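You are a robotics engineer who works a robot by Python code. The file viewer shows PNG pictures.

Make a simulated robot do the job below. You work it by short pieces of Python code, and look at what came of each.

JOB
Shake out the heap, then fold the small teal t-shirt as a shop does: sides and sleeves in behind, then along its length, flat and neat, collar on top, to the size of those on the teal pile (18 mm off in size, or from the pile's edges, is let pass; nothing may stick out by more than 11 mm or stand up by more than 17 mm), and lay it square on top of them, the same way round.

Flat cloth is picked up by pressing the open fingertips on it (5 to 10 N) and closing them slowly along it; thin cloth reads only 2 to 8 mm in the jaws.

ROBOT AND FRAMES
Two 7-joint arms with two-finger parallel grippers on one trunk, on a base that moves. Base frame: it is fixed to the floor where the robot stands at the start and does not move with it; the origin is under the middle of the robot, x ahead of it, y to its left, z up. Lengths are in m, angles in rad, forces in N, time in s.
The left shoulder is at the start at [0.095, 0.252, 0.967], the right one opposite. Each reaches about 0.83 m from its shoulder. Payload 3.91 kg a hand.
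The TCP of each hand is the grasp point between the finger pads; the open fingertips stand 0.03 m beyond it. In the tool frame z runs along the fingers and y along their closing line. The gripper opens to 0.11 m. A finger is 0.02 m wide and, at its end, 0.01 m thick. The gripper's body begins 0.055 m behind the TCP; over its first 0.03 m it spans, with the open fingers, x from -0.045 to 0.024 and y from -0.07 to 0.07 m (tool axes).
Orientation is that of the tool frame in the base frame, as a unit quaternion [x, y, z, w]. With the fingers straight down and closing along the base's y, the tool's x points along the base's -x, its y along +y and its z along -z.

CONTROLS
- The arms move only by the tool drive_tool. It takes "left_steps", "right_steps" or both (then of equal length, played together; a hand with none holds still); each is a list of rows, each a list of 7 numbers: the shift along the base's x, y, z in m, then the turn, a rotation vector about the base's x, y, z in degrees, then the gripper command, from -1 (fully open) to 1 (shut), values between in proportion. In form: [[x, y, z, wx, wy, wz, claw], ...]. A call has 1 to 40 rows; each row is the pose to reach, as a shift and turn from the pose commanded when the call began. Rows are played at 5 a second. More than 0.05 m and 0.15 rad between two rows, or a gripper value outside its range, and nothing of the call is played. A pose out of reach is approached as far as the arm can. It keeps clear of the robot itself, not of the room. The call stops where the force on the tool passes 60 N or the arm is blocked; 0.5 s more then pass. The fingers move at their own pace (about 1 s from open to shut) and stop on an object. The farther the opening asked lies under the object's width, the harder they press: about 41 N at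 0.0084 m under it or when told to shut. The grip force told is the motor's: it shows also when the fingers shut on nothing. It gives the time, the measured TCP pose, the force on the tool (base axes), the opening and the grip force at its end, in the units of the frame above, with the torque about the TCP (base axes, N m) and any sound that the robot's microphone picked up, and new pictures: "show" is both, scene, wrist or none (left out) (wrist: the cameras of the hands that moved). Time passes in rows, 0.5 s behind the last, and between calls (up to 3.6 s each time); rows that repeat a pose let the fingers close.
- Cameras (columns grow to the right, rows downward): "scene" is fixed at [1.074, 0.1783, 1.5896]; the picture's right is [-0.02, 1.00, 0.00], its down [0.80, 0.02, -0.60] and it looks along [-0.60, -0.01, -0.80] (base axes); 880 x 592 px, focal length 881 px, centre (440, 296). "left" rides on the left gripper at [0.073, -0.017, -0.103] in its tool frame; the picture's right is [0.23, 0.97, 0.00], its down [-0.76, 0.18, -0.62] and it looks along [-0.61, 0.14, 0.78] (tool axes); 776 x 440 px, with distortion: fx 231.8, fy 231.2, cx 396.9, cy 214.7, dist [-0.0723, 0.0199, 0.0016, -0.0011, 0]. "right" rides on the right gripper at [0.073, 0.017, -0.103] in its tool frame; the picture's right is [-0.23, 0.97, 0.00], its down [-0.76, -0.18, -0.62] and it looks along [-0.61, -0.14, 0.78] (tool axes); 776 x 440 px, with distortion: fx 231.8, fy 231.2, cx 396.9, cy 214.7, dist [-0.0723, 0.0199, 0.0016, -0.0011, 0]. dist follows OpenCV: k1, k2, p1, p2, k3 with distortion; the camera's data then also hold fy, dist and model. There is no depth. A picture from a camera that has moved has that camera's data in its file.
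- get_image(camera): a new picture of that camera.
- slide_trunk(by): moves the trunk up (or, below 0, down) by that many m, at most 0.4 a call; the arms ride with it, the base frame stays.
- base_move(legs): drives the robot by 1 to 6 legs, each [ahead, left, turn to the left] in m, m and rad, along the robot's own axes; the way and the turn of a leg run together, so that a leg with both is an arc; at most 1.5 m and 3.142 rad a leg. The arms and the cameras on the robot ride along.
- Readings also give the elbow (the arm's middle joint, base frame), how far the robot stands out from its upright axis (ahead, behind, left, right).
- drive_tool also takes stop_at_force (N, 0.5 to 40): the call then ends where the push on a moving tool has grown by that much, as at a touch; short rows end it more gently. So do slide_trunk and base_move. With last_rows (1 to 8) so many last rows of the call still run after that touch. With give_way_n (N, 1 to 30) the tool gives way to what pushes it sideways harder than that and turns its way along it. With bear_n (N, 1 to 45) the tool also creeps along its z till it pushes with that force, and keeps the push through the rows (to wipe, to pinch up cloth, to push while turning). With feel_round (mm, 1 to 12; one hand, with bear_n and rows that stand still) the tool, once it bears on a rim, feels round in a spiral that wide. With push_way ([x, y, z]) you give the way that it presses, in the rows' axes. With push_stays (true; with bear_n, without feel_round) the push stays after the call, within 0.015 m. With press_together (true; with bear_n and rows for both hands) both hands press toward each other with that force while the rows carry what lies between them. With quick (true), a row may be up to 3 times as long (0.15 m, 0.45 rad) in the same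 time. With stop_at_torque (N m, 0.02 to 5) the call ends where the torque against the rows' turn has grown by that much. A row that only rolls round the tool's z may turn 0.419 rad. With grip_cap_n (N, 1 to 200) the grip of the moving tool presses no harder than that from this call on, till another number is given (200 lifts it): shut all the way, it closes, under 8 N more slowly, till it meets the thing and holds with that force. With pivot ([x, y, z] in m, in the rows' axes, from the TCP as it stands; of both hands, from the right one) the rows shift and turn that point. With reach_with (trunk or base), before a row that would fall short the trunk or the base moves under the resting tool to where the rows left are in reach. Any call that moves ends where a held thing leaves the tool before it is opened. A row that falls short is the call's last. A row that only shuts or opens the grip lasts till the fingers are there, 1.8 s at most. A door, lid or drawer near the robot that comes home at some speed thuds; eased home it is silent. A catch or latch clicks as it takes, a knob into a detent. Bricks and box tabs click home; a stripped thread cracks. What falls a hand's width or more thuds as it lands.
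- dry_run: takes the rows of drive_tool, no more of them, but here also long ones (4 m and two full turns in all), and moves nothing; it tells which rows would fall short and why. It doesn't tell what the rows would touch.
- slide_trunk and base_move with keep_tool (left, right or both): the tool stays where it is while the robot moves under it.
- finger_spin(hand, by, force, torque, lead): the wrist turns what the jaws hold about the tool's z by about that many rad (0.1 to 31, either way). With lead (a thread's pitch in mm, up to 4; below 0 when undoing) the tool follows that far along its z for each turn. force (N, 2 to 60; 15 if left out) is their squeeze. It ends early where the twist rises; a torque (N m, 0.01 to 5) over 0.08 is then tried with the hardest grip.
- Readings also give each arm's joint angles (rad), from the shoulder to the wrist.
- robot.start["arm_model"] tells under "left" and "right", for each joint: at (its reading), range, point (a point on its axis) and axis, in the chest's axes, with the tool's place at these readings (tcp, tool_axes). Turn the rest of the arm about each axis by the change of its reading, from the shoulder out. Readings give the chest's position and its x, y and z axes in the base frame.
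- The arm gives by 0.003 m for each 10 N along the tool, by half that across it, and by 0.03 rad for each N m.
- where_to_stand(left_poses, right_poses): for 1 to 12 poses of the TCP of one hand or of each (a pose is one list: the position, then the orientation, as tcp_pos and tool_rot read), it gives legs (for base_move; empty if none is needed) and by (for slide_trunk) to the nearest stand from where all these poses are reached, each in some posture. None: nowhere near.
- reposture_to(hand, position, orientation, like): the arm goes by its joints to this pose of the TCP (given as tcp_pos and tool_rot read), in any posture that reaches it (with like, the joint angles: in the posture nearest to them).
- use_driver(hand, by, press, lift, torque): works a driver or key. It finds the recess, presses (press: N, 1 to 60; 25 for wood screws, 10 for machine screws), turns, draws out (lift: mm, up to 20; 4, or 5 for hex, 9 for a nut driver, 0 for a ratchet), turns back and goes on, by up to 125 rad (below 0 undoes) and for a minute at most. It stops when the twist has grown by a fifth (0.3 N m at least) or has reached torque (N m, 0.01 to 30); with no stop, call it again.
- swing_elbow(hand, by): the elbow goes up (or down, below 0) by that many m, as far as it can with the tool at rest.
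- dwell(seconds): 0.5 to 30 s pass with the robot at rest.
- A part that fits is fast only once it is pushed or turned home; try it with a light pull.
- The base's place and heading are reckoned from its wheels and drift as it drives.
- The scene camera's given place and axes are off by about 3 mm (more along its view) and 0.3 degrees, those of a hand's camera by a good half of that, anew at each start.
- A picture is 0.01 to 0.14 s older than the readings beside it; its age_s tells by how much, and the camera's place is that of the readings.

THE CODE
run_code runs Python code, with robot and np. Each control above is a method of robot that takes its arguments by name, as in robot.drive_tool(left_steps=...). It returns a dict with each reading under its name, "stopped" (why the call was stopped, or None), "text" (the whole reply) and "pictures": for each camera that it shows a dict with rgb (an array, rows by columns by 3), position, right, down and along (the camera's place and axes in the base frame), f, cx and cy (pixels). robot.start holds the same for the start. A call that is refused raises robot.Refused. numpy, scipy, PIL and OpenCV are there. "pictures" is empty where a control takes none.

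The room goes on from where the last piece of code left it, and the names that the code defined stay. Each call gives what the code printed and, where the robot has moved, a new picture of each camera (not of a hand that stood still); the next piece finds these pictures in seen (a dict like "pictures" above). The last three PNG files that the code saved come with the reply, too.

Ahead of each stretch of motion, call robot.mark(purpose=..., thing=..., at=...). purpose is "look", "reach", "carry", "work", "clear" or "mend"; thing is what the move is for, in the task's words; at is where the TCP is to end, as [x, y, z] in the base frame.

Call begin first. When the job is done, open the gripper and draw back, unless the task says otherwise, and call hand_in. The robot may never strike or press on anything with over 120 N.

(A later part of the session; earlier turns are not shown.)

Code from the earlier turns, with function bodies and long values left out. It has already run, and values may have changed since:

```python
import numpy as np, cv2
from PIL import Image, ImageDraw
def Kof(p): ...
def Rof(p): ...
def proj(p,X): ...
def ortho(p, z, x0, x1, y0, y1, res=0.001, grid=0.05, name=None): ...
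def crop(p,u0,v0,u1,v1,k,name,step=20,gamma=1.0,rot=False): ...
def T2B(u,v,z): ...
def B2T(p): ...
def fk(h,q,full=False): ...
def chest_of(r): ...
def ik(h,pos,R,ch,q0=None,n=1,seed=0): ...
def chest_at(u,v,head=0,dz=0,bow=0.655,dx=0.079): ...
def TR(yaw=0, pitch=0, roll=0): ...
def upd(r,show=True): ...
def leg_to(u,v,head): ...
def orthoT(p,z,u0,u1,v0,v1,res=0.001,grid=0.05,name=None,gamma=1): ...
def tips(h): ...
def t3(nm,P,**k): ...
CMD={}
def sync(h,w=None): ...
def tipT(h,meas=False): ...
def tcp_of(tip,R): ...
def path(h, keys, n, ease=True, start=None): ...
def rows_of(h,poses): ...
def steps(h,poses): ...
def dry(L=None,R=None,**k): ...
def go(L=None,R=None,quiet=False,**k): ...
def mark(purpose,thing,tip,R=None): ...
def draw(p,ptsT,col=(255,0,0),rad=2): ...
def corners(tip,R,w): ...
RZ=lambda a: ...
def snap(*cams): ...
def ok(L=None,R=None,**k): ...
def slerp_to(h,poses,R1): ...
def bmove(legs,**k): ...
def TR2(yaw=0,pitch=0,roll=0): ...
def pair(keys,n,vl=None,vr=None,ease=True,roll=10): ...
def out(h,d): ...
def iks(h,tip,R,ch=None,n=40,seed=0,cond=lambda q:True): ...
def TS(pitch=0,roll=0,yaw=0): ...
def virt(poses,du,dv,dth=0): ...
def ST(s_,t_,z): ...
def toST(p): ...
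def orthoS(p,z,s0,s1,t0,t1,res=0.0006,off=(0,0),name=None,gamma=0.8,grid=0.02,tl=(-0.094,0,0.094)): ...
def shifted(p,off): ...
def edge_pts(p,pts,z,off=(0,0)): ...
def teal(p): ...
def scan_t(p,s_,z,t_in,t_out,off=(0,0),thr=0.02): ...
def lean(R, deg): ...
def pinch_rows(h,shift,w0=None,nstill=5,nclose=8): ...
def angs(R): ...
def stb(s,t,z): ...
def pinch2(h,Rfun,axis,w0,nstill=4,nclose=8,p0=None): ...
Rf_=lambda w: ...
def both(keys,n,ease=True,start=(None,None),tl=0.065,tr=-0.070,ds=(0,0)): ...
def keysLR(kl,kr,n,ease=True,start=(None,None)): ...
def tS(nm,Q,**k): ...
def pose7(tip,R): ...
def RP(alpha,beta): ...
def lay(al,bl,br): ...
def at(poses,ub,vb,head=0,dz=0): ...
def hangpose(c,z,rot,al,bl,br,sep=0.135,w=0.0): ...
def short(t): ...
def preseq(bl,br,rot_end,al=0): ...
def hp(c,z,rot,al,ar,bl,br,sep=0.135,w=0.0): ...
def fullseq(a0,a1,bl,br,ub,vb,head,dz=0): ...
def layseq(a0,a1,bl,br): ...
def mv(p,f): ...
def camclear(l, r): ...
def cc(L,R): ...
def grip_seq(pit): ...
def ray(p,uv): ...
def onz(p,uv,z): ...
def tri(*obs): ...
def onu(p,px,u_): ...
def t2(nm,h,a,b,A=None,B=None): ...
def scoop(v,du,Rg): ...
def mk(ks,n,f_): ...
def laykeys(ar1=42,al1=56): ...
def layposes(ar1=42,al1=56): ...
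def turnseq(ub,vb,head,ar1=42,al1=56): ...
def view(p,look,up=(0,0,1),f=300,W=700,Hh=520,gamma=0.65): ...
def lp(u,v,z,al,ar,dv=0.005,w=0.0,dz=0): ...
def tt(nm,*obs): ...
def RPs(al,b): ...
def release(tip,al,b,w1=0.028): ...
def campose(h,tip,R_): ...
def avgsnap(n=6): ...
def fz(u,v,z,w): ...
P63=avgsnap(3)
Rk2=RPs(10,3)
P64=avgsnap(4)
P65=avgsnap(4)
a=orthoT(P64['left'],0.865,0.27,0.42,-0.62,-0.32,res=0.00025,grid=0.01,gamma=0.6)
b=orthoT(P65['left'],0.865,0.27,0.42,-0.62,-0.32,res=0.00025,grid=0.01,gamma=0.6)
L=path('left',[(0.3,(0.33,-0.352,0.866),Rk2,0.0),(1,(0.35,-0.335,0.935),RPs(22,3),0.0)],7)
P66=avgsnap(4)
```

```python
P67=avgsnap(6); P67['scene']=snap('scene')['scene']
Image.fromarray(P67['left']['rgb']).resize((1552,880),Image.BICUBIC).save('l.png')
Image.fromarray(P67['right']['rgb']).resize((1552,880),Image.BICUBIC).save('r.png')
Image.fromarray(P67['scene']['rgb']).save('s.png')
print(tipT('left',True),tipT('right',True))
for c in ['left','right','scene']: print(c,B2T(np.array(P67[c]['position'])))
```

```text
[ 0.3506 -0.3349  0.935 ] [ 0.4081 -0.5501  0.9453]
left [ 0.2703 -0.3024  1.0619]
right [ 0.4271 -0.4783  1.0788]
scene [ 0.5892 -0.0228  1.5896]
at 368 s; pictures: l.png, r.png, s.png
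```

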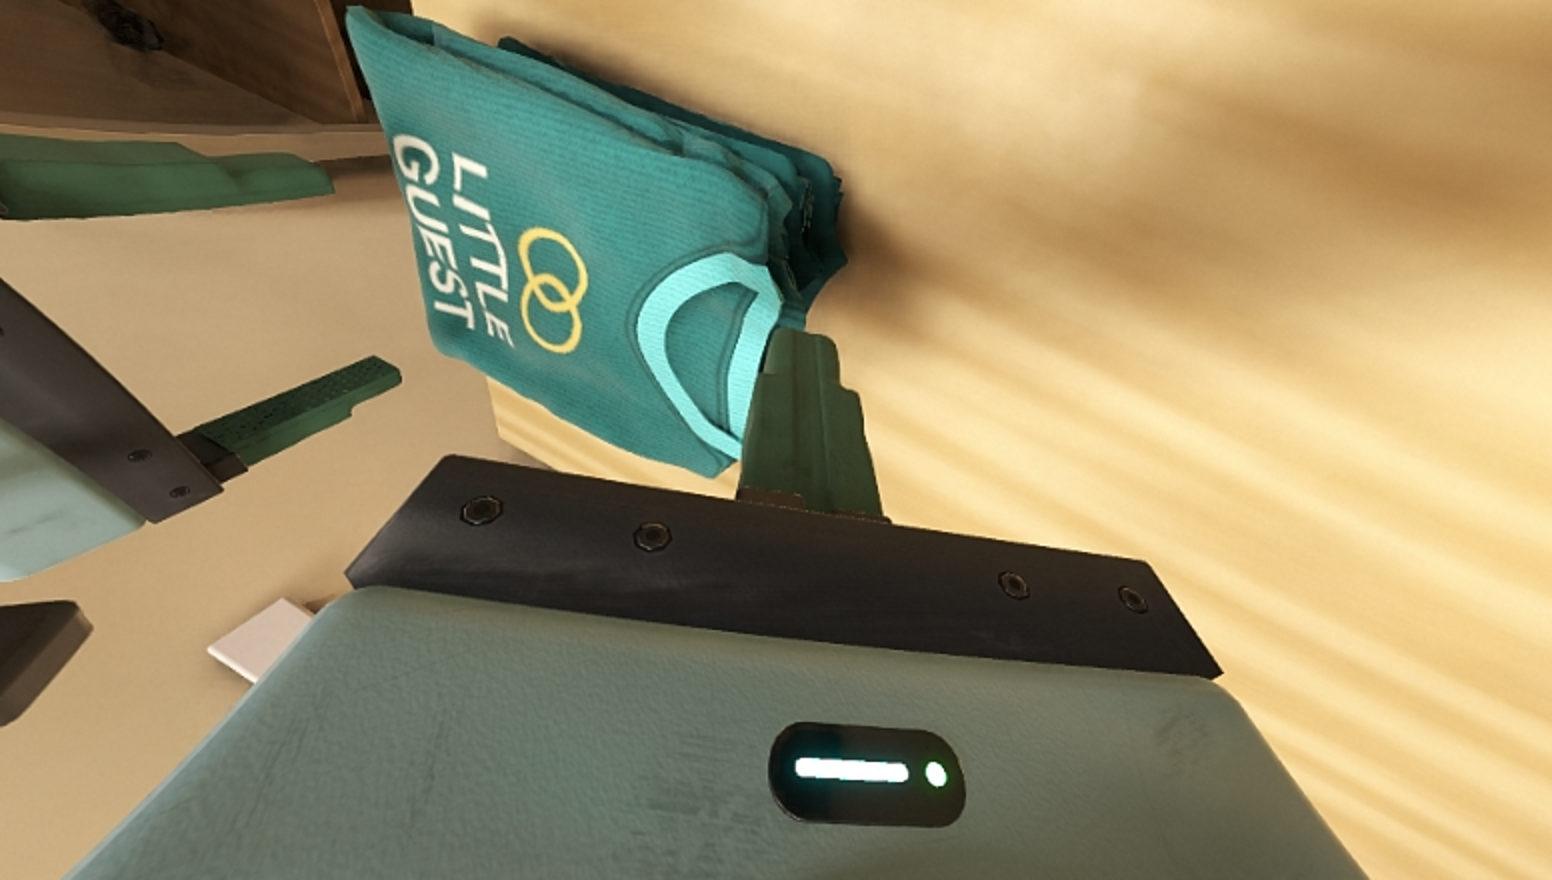

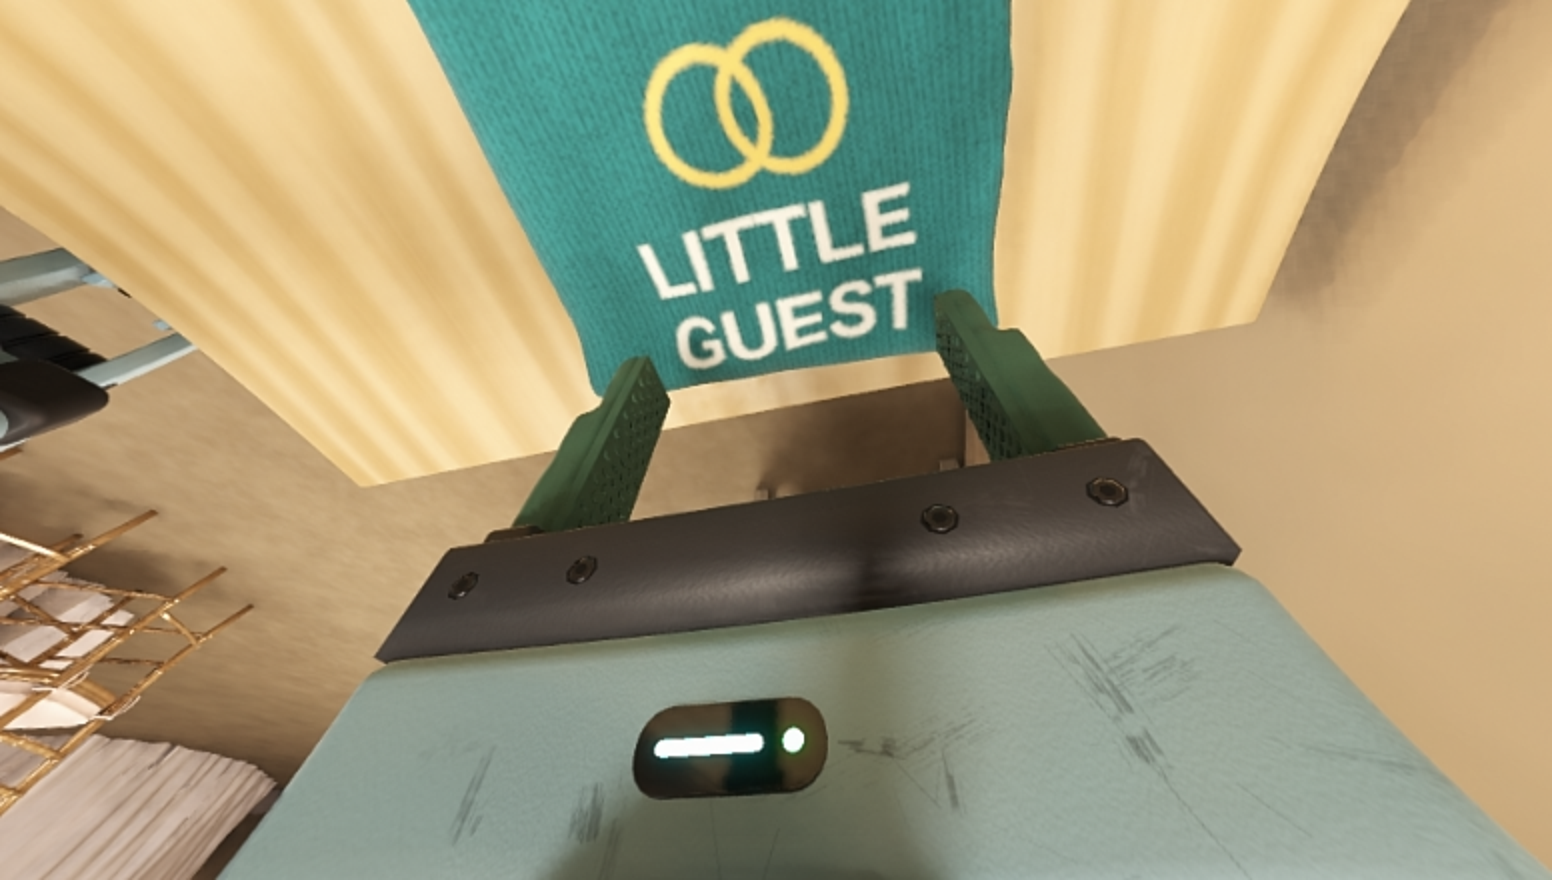

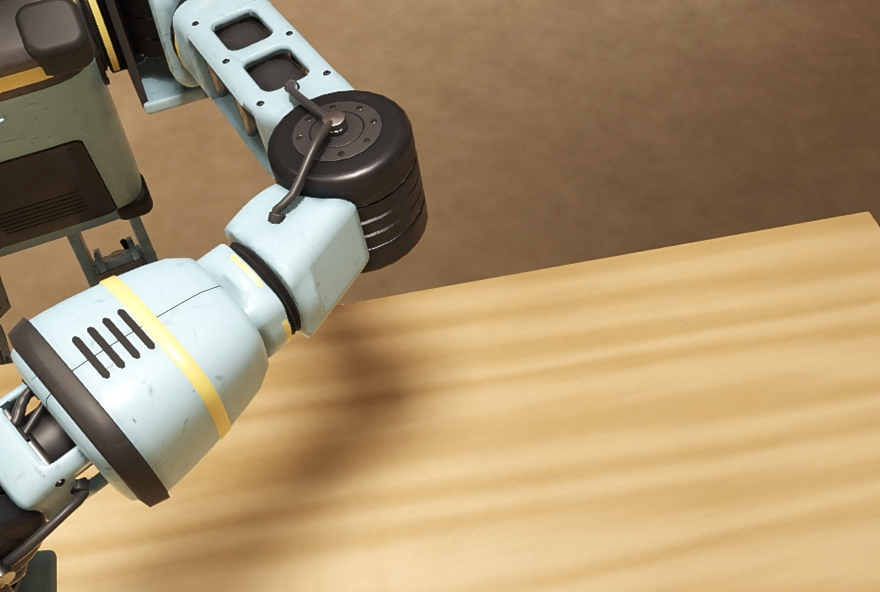

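```python
crop(P67['left'],340,60,440,190,9,'c1.png',step=10,gamma=0.6)
crop(P67['left'],160,0,440,250,4,'c2.png',step=20,gamma=0.7)
orthoT(P67['left'],0.868,0.27,0.53,-0.44,-0.31,res=0.0003,grid=0.01,name='o.png',gamma=0.6)
```

```text
at 368 s; pictures: c1.png, c2.png, o.png
```

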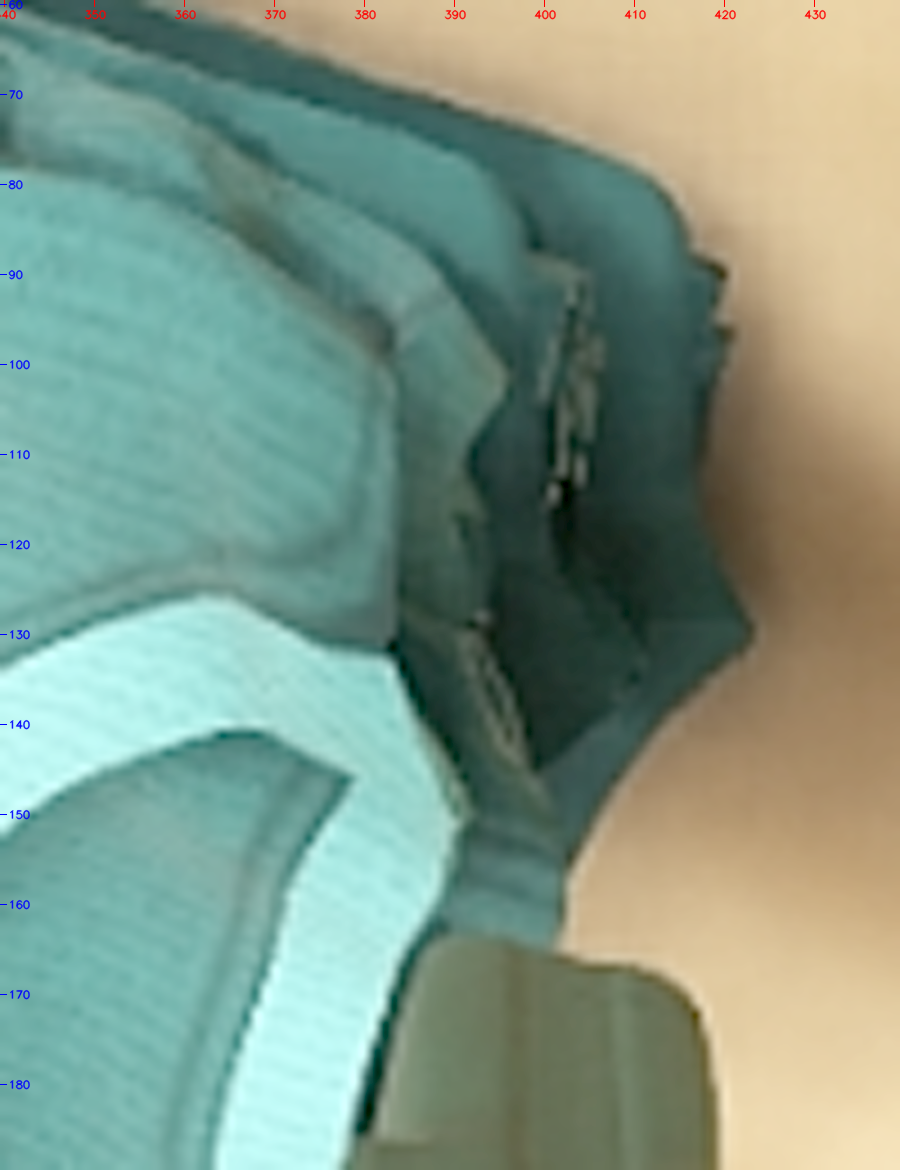

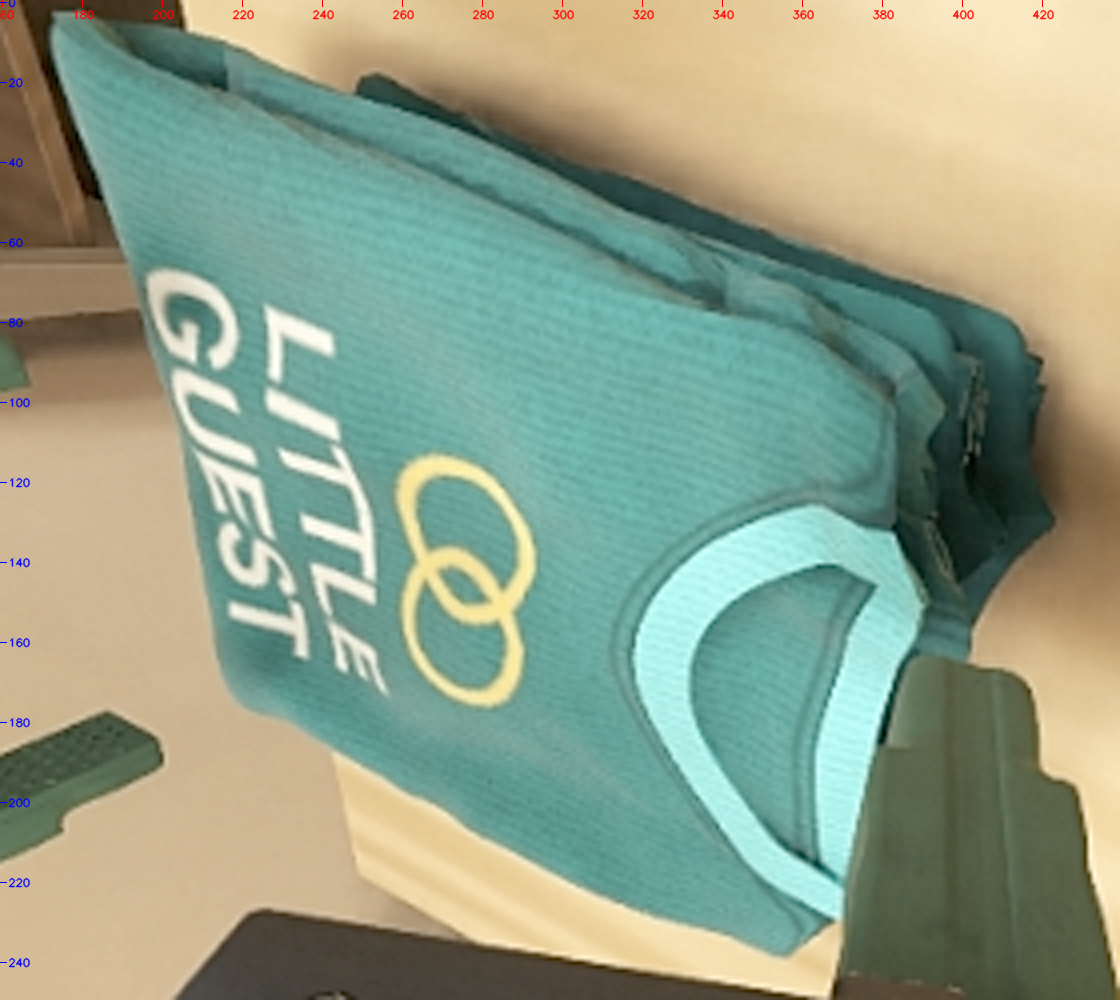

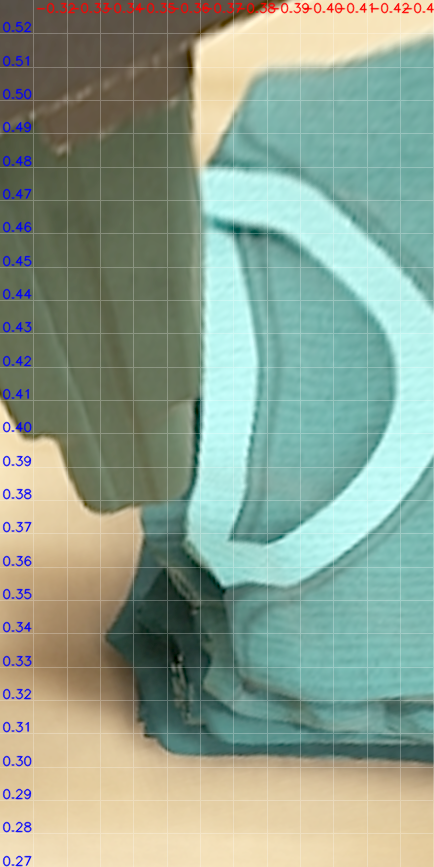

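```python
Rt=RPs(30,3)
tgt=(0.376,-0.322,0.861)
L=path('left',[(0.5,(0.366,-0.318,0.90),RPs(27,3),0.0),(1,tgt,Rt,0.0)],7)
print(CMD['left'][2],steps('left',L),ok(L,None))
Rh=[(tipT('right'),CMD['right'][1],CMD['right'][2])]*len(L)
print(cc(L,Rh))
if ok(L,None)[0]:
    mark('reach','hem flap of the small teal t-shirt',tgt,Rt)
    go(L,None)
    P68=avgsnap(6)
    crop(P68['left'],280,40,480,240,5,'c1.png',step=10,gamma=0.6)
```

```text
0.0 (np.float64(0.015018937343993984), 0.030465097855772092) (True, 'every row is in reach')
0.1176
left tip [ 0.376  -0.3225  0.8607] err 0.0007 0.010 F [0.2, -0.2, 0.7] w 0.0 gf 32.0 q [ 2.    0.26 -1.66  1.38  1.83 -1.01  0.83] elb [0.16 0.01 1.09]
stopped: None ['time: 369.4', "left joints allow a turn about the tool's z of: [3.84, -2.269]", 'stops so far: 1']
at 369 s; pictures: scene, left, c1.png
```

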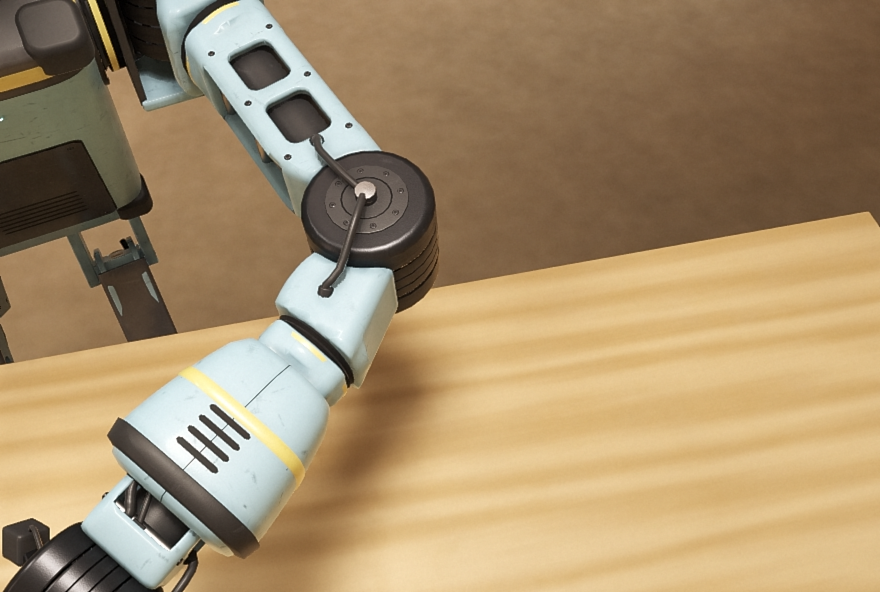

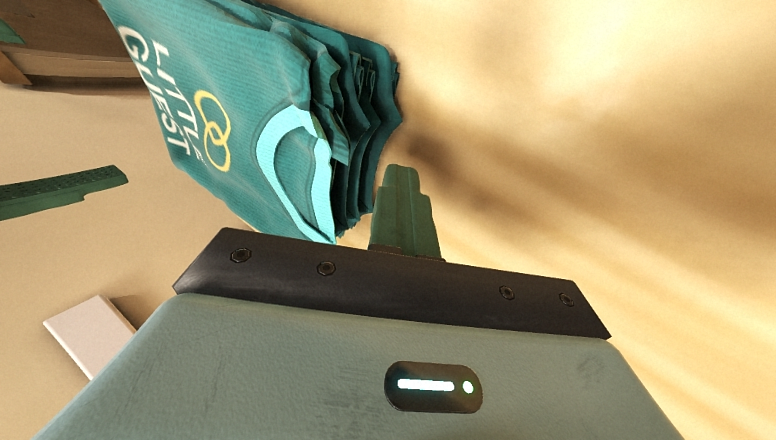

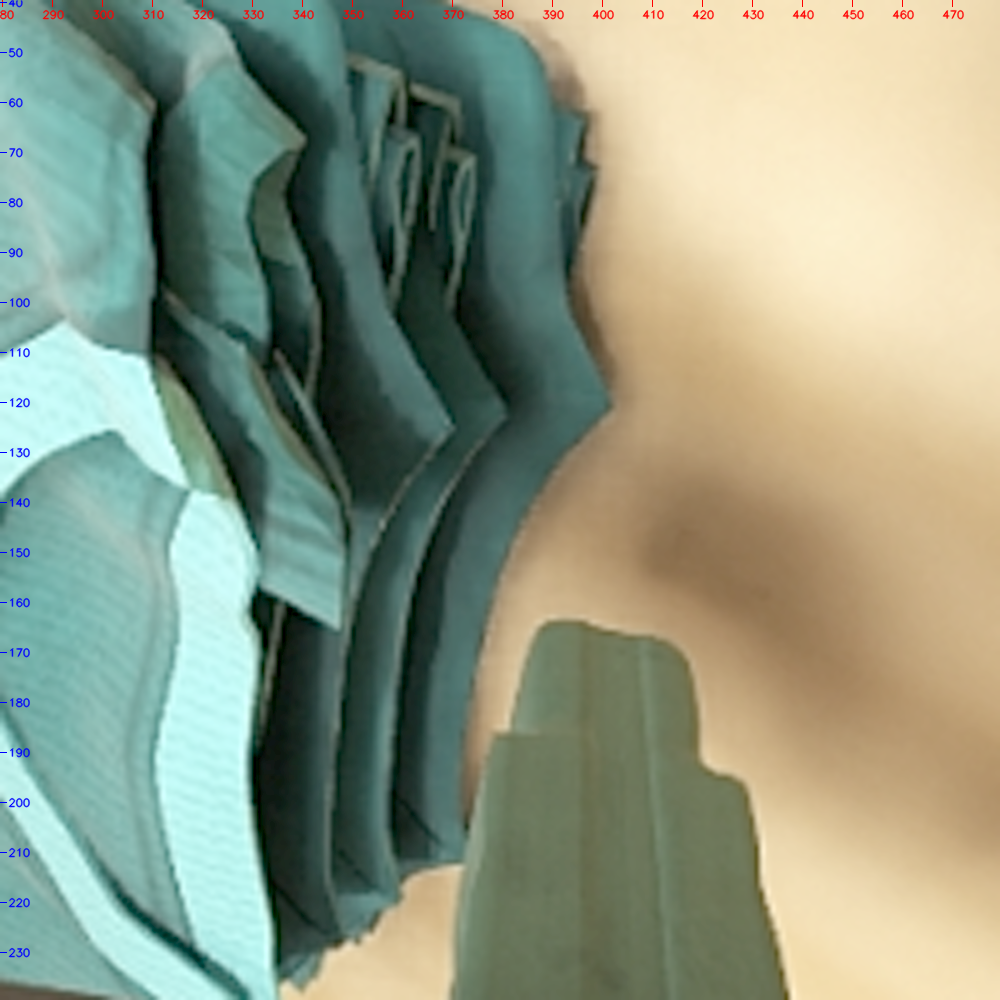

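```python
A,B=P67['left'],P68['left']
tt('flap corner',(A,(401,166)),(B,(347,165.5)))
tt('flap edge',(A,(400.5,150)),(B,(349,141)))
tt('flap2',(A,(393,128)),(B,(334,109)))
tt('pile neck',(A,(411,132.5)),(B,(370,125)))
tt('pile neck low',(A,(423,130)),(B,(402,120.5)))
tt('collar tip',(A,(391,150)),(B,(327,140)))
tt('collar corner',(A,(383,132)),(B,(310,111)))
tt('hem corner',(A,(396,102)),(B,(340,67)))
tt('shoulder',(A,(383,101)),(B,(310,60)))
for z in (0.86,0.865,0.87,0.875,0.88):
    print(z,B2T(onz(B,(347,165.5),z)).round(4),B2T(onz(B,(349,141),z)).round(4),B2T(onz(B,(331,158),z)).round(4))
```

```text
flap corner [ 0.3717 -0.3488  0.8811] [0.0, 0.0]
flap edge [ 0.3609 -0.3553  0.873 ] [0.0003, 0.0003]
flap2 [ 0.3436 -0.3656  0.8762] [0.0003, 0.0003]
pile neck [ 0.3526 -0.3552  0.8521] [0.0019, 0.0019]
pile neck low [ 0.36   -0.3541  0.8069] [0.0001, 0.0001]
collar tip [ 0.3572 -0.3591  0.8881] [0.0, 0.0]
collar corner [ 0.3429 -0.3676  0.8925] [0.0, 0.0]
hem corner [ 0.3239 -0.3707  0.8677] [0.0005, 0.0005]
shoulder [ 0.3215 -0.3751  0.8855] [0.0006, 0.0006]
0.86 [ 0.3875 -0.3646  0.86  ] [ 0.3681 -0.365   0.86  ] [ 0.3883 -0.3802  0.86  ]
0.865 [ 0.3838 -0.3609  0.865 ] [ 0.3652 -0.3612  0.865 ] [ 0.3845 -0.3758  0.865 ]
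0.87 [ 0.38   -0.3571  0.87  ] [ 0.3622 -0.3575  0.87  ] [ 0.3808 -0.3714  0.87  ]
0.875 [ 0.3763 -0.3534  0.875 ] [ 0.3593 -0.3537  0.875 ] [ 0.377 -0.367  0.875]
0.88 [ 0.3726 -0.3496  0.88  ] [ 0.3563 -0.35    0.88  ] [ 0.3732 -0.3626  0.88  ]
at 369 s; pictures: none, as the robot has not moved
```

```python
Rt=RPs(33,3)
tgt=(0.372,-0.365,0.8645)
L=path('left',[(0.4,(0.372,-0.340,0.8645),Rt,0.0),(1,tgt,Rt,0.0)],9)
print(steps('left',L),ok(L,None))
mark('work','hem flap of the small teal t-shirt',tgt,Rt)
go(L,None,stop_at_force=4)
P69=avgsnap(6)
crop(P69['left'],320,40,480,240,5,'c1.png',step=10,gamma=0.6)
```

```text
(np.float64(0.006238815218600601), 0.016121897141167005) (True, 'every row is in reach')
left tip [ 0.373  -0.365   0.8647] err 0.0011 0.009 F [-0.4, 1.1, 0.7] w 0.0 gf 31.3 q [ 1.98  0.2  -1.64  1.35  1.82 -0.98  0.87] elb [ 0.17 -0.01  1.08]
stopped: None ['time: 371.8', "left joints allow a turn about the tool's z of: [3.84, -2.618]", 'stops so far: 1']
at 372 s; pictures: scene, left, c1.png
```

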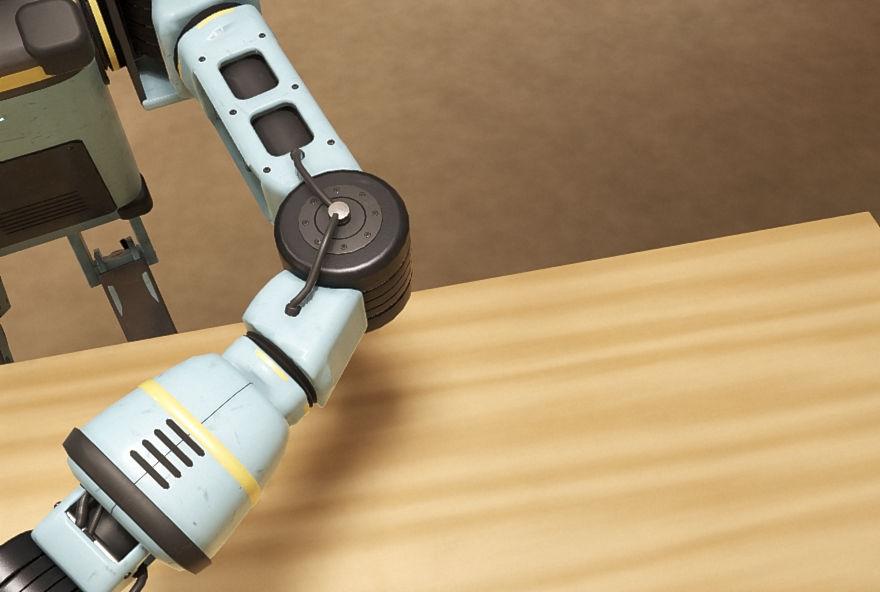

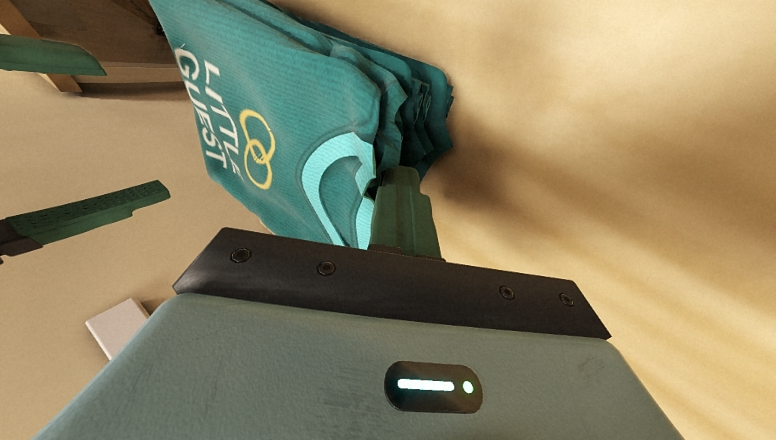

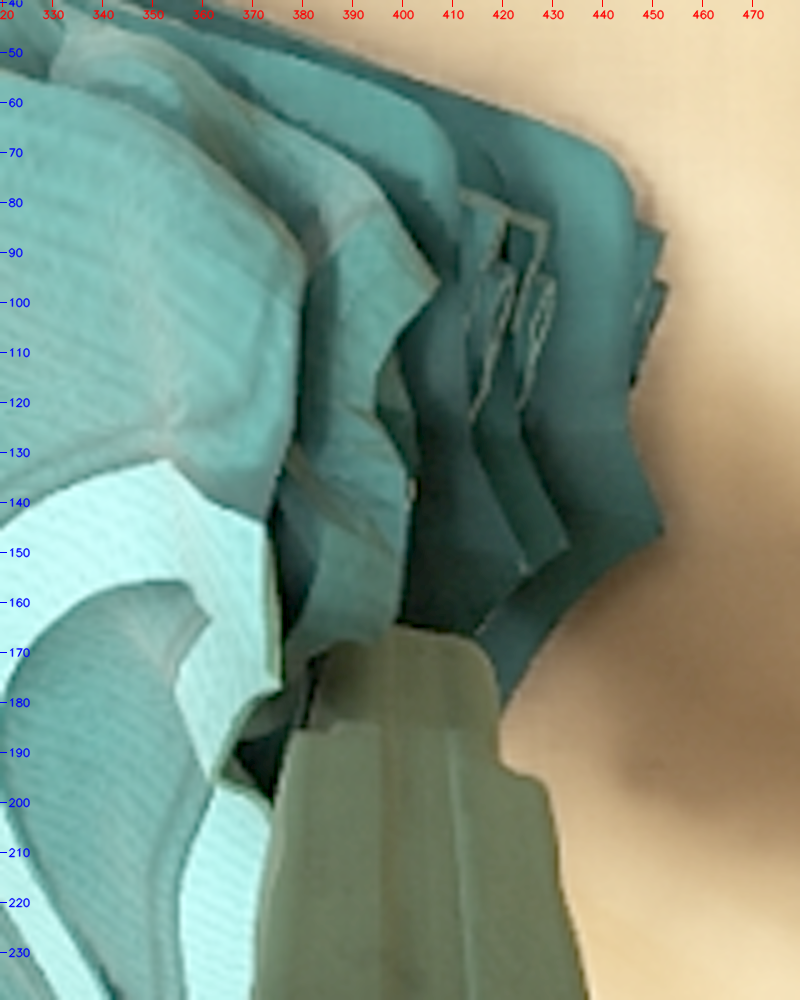

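```python
Rt=RPs(30,3)
tgt=(0.374,-0.322,0.872)
L=path('left',[(0.55,(0.372,-0.341,0.8645),RPs(33,3),0.0),(1,tgt,Rt,0.0)],6)
print(steps('left',L),ok(L,None))
mark('clear','hem flap of the small teal t-shirt',tgt,Rt)
go(L,None)
P70=avgsnap(6)
crop(P70['left'],260,20,460,250,5,'c1.png',step=10,gamma=0.6)
```

```text
(np.float64(0.00920243702140008), 0.020438618403602067) (True, 'every row is in reach')
left tip [ 0.3752 -0.3224  0.8717] err 0.0013 0.006 F [0.2, -0.1, 0.0] w 0.0 gf 31.7 q [ 2.01  0.28 -1.64  1.4   1.83 -1.03  0.84] elb [0.16 0.02 1.09]
stopped: None ['time: 373.5', "left joints allow a turn about the tool's z of: [3.84, -2.618]", 'stops so far: 1']
at 374 s; pictures: scene, left, c1.png
```

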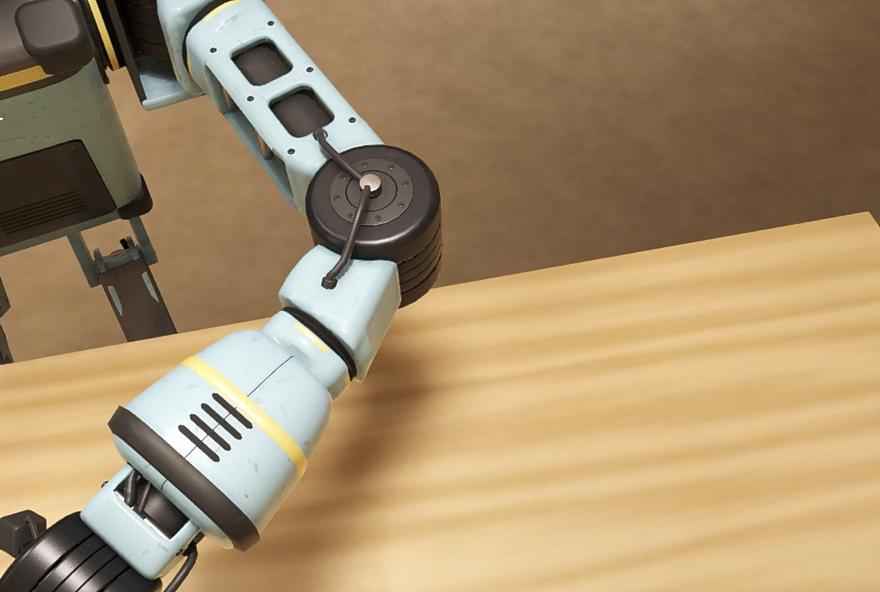

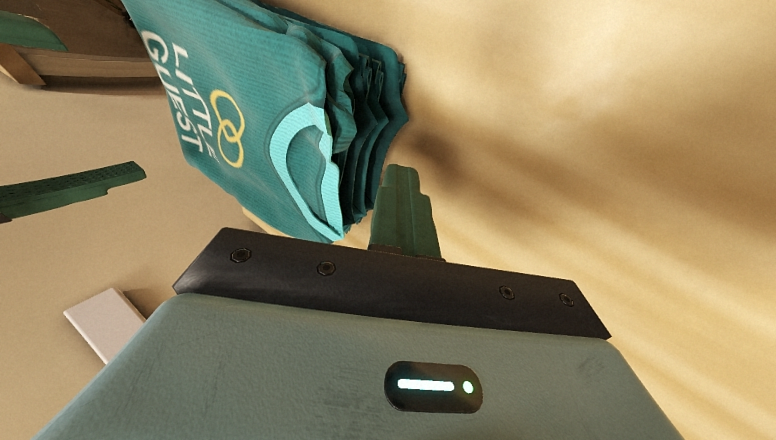

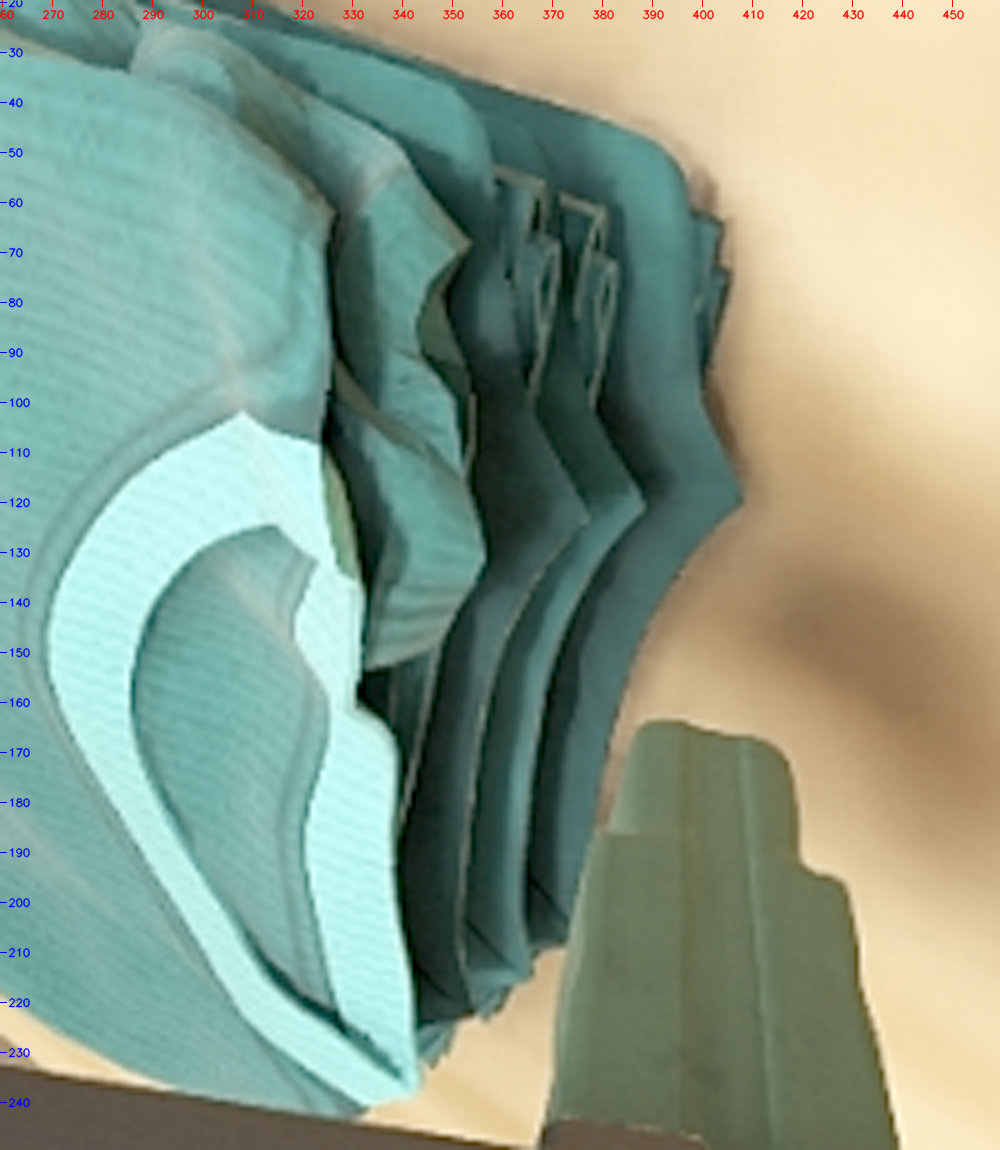

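```python
tl=(0.35,-0.285,1.03); Rl=RPs(18,3)
tr=(0.43,-0.47,1.11); Rr=CMD['right'][1]
L=path('left',[(0.35,(0.368,-0.305,0.93),RPs(26,3),0.0),(1,tl,Rl,0.08)],9)
Rh=path('right',[(1,tr,Rr,0.09)],9)
print(steps('left',L),steps('right',Rh),ok(L,Rh),cc(L,Rh))
if ok(L,Rh)[0] and cc(L,Rh)>0.02:
    mark('clear','small teal t-shirt on the pile',tl,Rl)
    go(L,Rh)
    P71=avgsnap(8)
    Image.fromarray(P71['left']['rgb']).resize((1552,880),Image.BICUBIC).save('l.png')
    Image.fromarray(P71['right']['rgb']).resize((1552,880),Image.BICUBIC).save('r.png')
```

```text
(np.float64(0.023986832169195005), 0.03125621499327969) (np.float64(0.026873045104738473), 0.0) (True, 'every row is in reach') 0.1178
left tip [ 0.3505 -0.2856  1.0301] err 0.0010 0.008 F [0.5, -0.2, 0.1] w 0.0802 gf 0.1 q [ 2.35  0.29 -1.59  1.45  1.96 -1.38  0.97] elb [0.14 0.02 1.2 ]
right tip [ 0.4297 -0.4697  1.1099] err 0.0004 0.002 F [-0.2, 0.1, 0.6] w 0.0904 gf 0.1 q [ 2.5   0.54 -1.62  1.28 -1.26  1.84 -0.58] elb [ 0.24 -0.69  1.24]
stopped: None ['time: 375.8', "left joints allow a turn about the tool's z of: [4.014, -2.443]", "right joints allow a turn about the tool's z of: [3.665, -2.443]", 'stops so far: 1']
at 376 s; pictures: scene, right, left, l.png, r.png
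```

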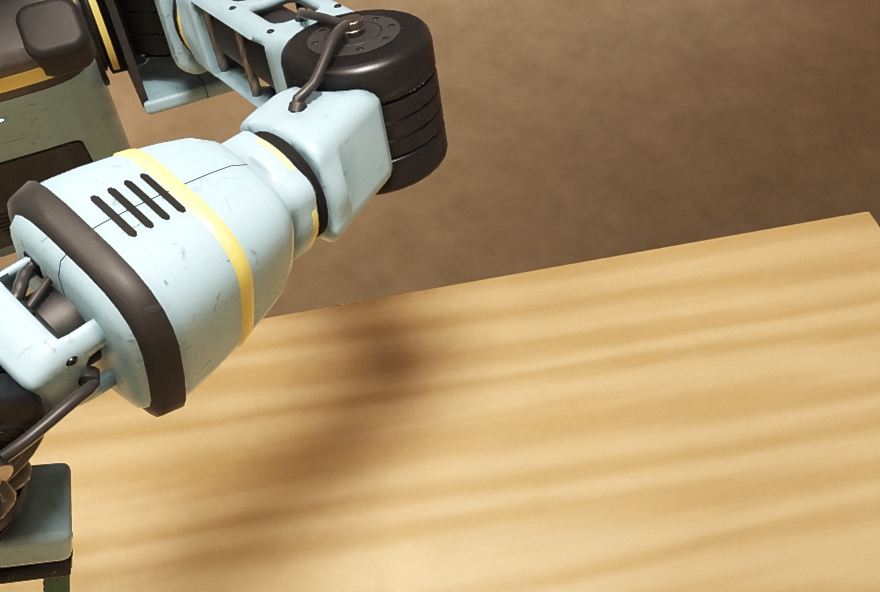

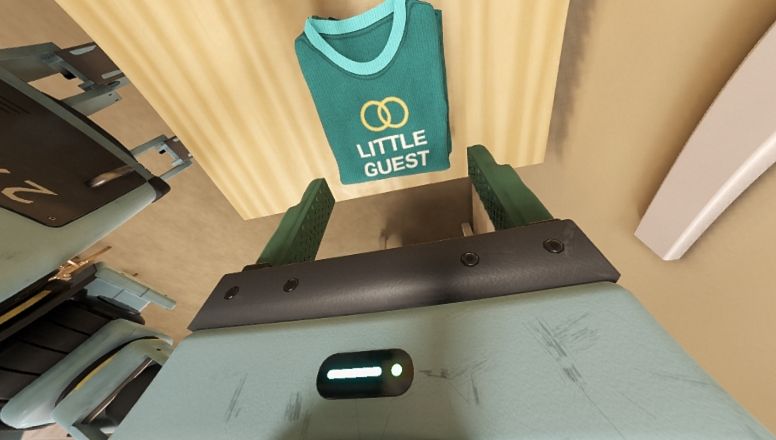

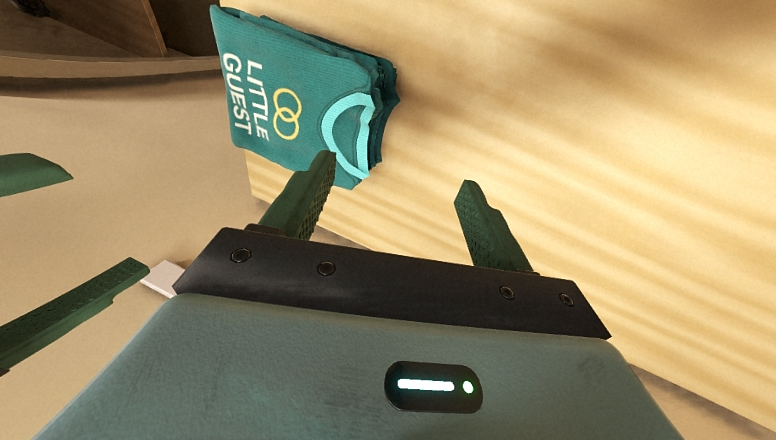

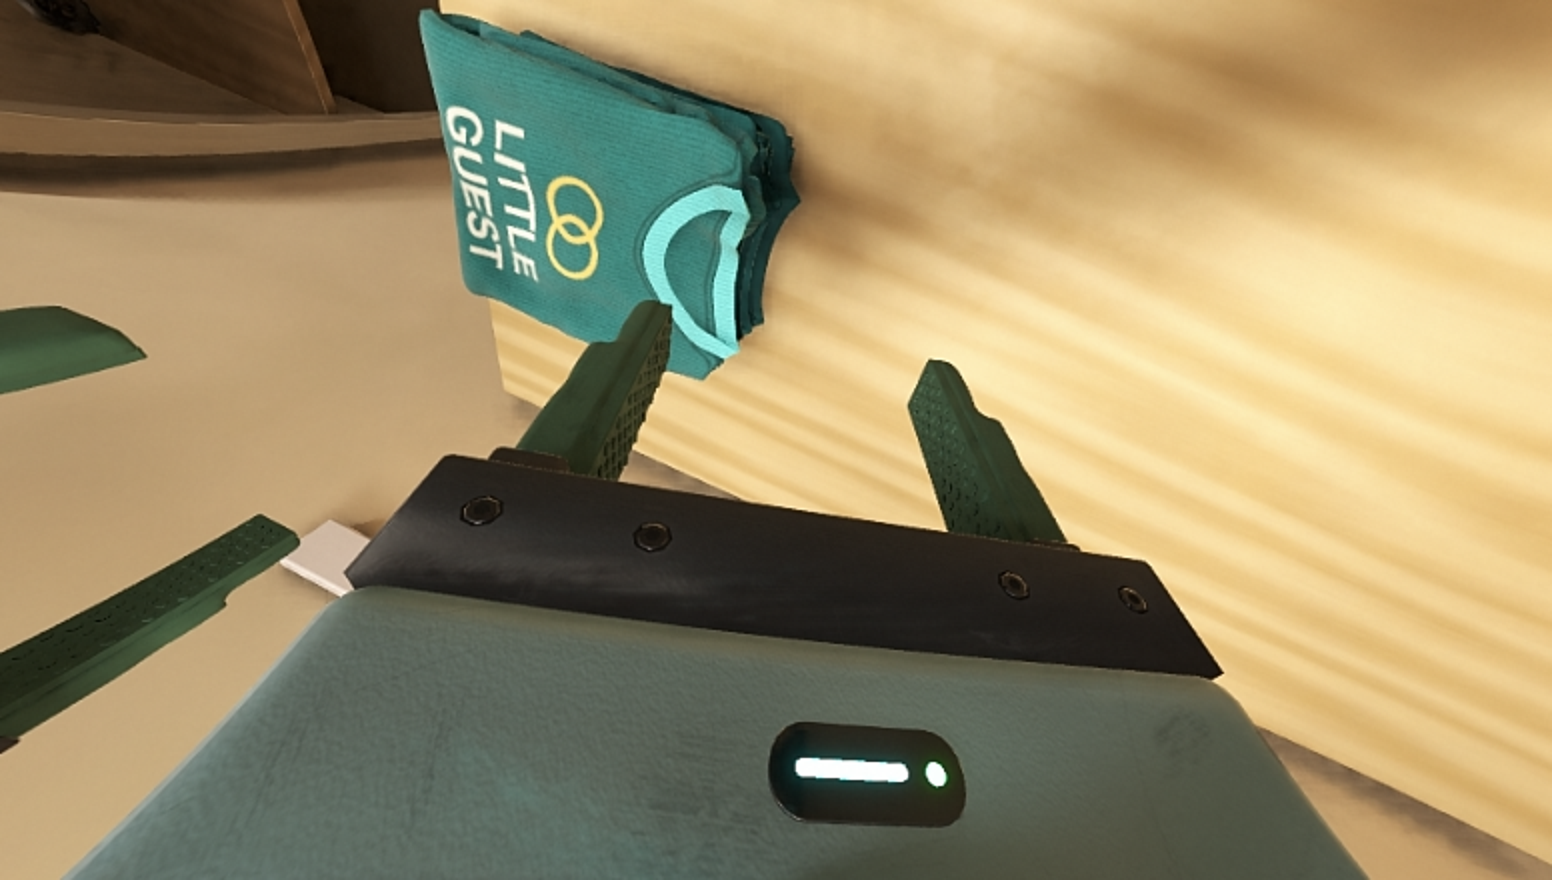

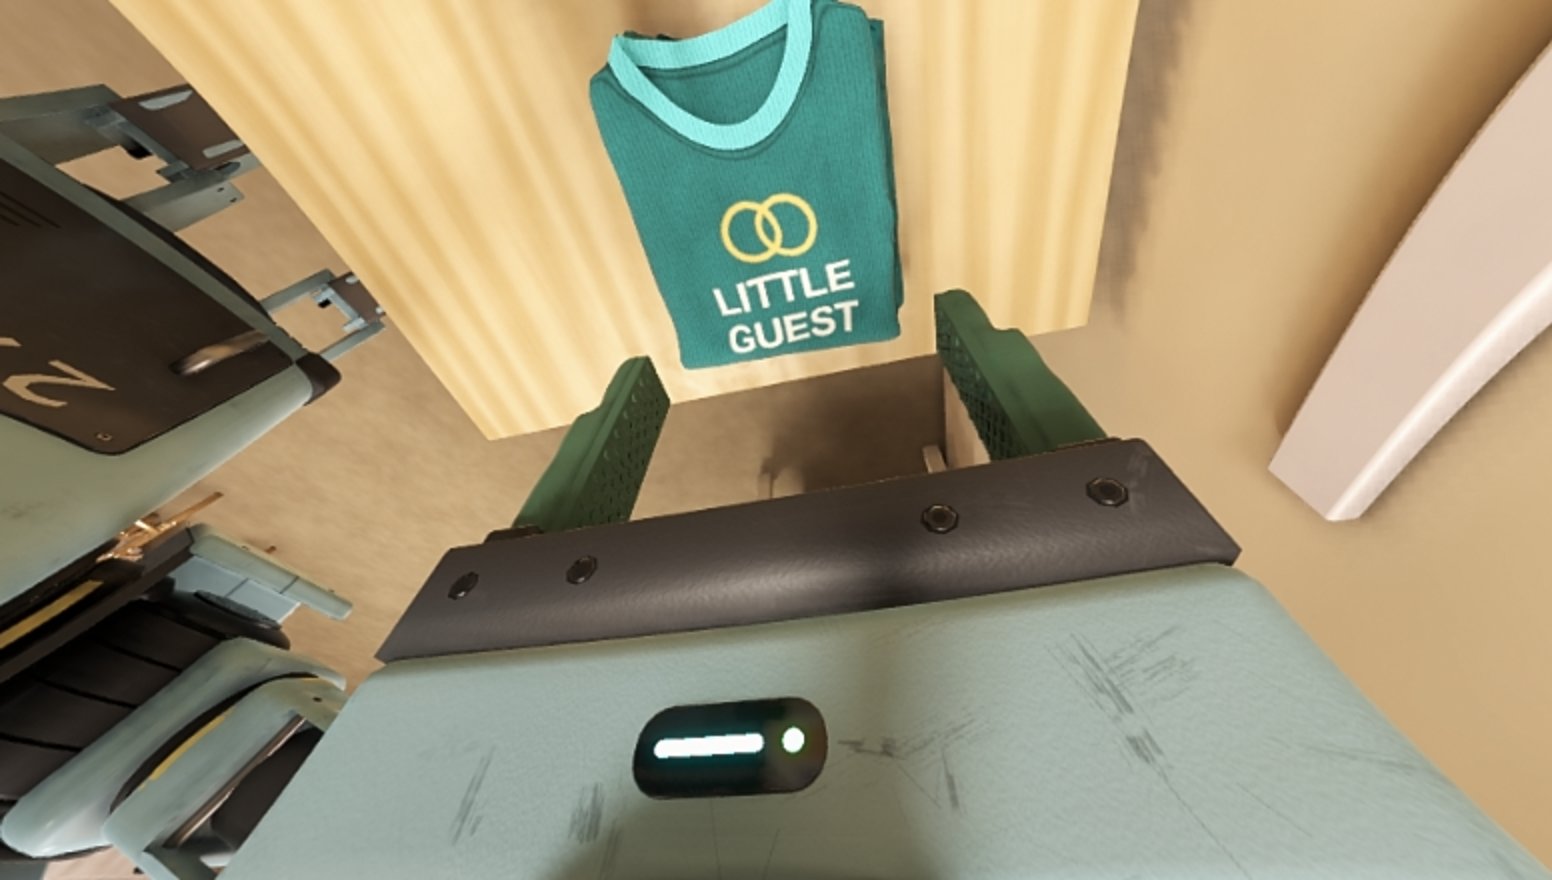

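```python
a=orthoT(P71['right'],0.887,0.27,0.54,-0.64,-0.33,res=0.0004,grid=0.02,gamma=0.7)
b=orthoT(P71['left'],0.887,0.27,0.54,-0.64,-0.33,res=0.0004,grid=0.02,gamma=0.7)
Image.fromarray(np.hstack([a,b])).save('o.png')
crop(P71['right'],280,0,470,200,6,'c1.png',step=10,gamma=0.7)
crop(P71['left'],200,0,410,200,6,'c2.png',step=10,gamma=0.7)
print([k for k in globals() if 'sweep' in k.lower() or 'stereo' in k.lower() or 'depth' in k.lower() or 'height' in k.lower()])
```

```text
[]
at 376 s; pictures: o.png, c1.png, c2.png
```

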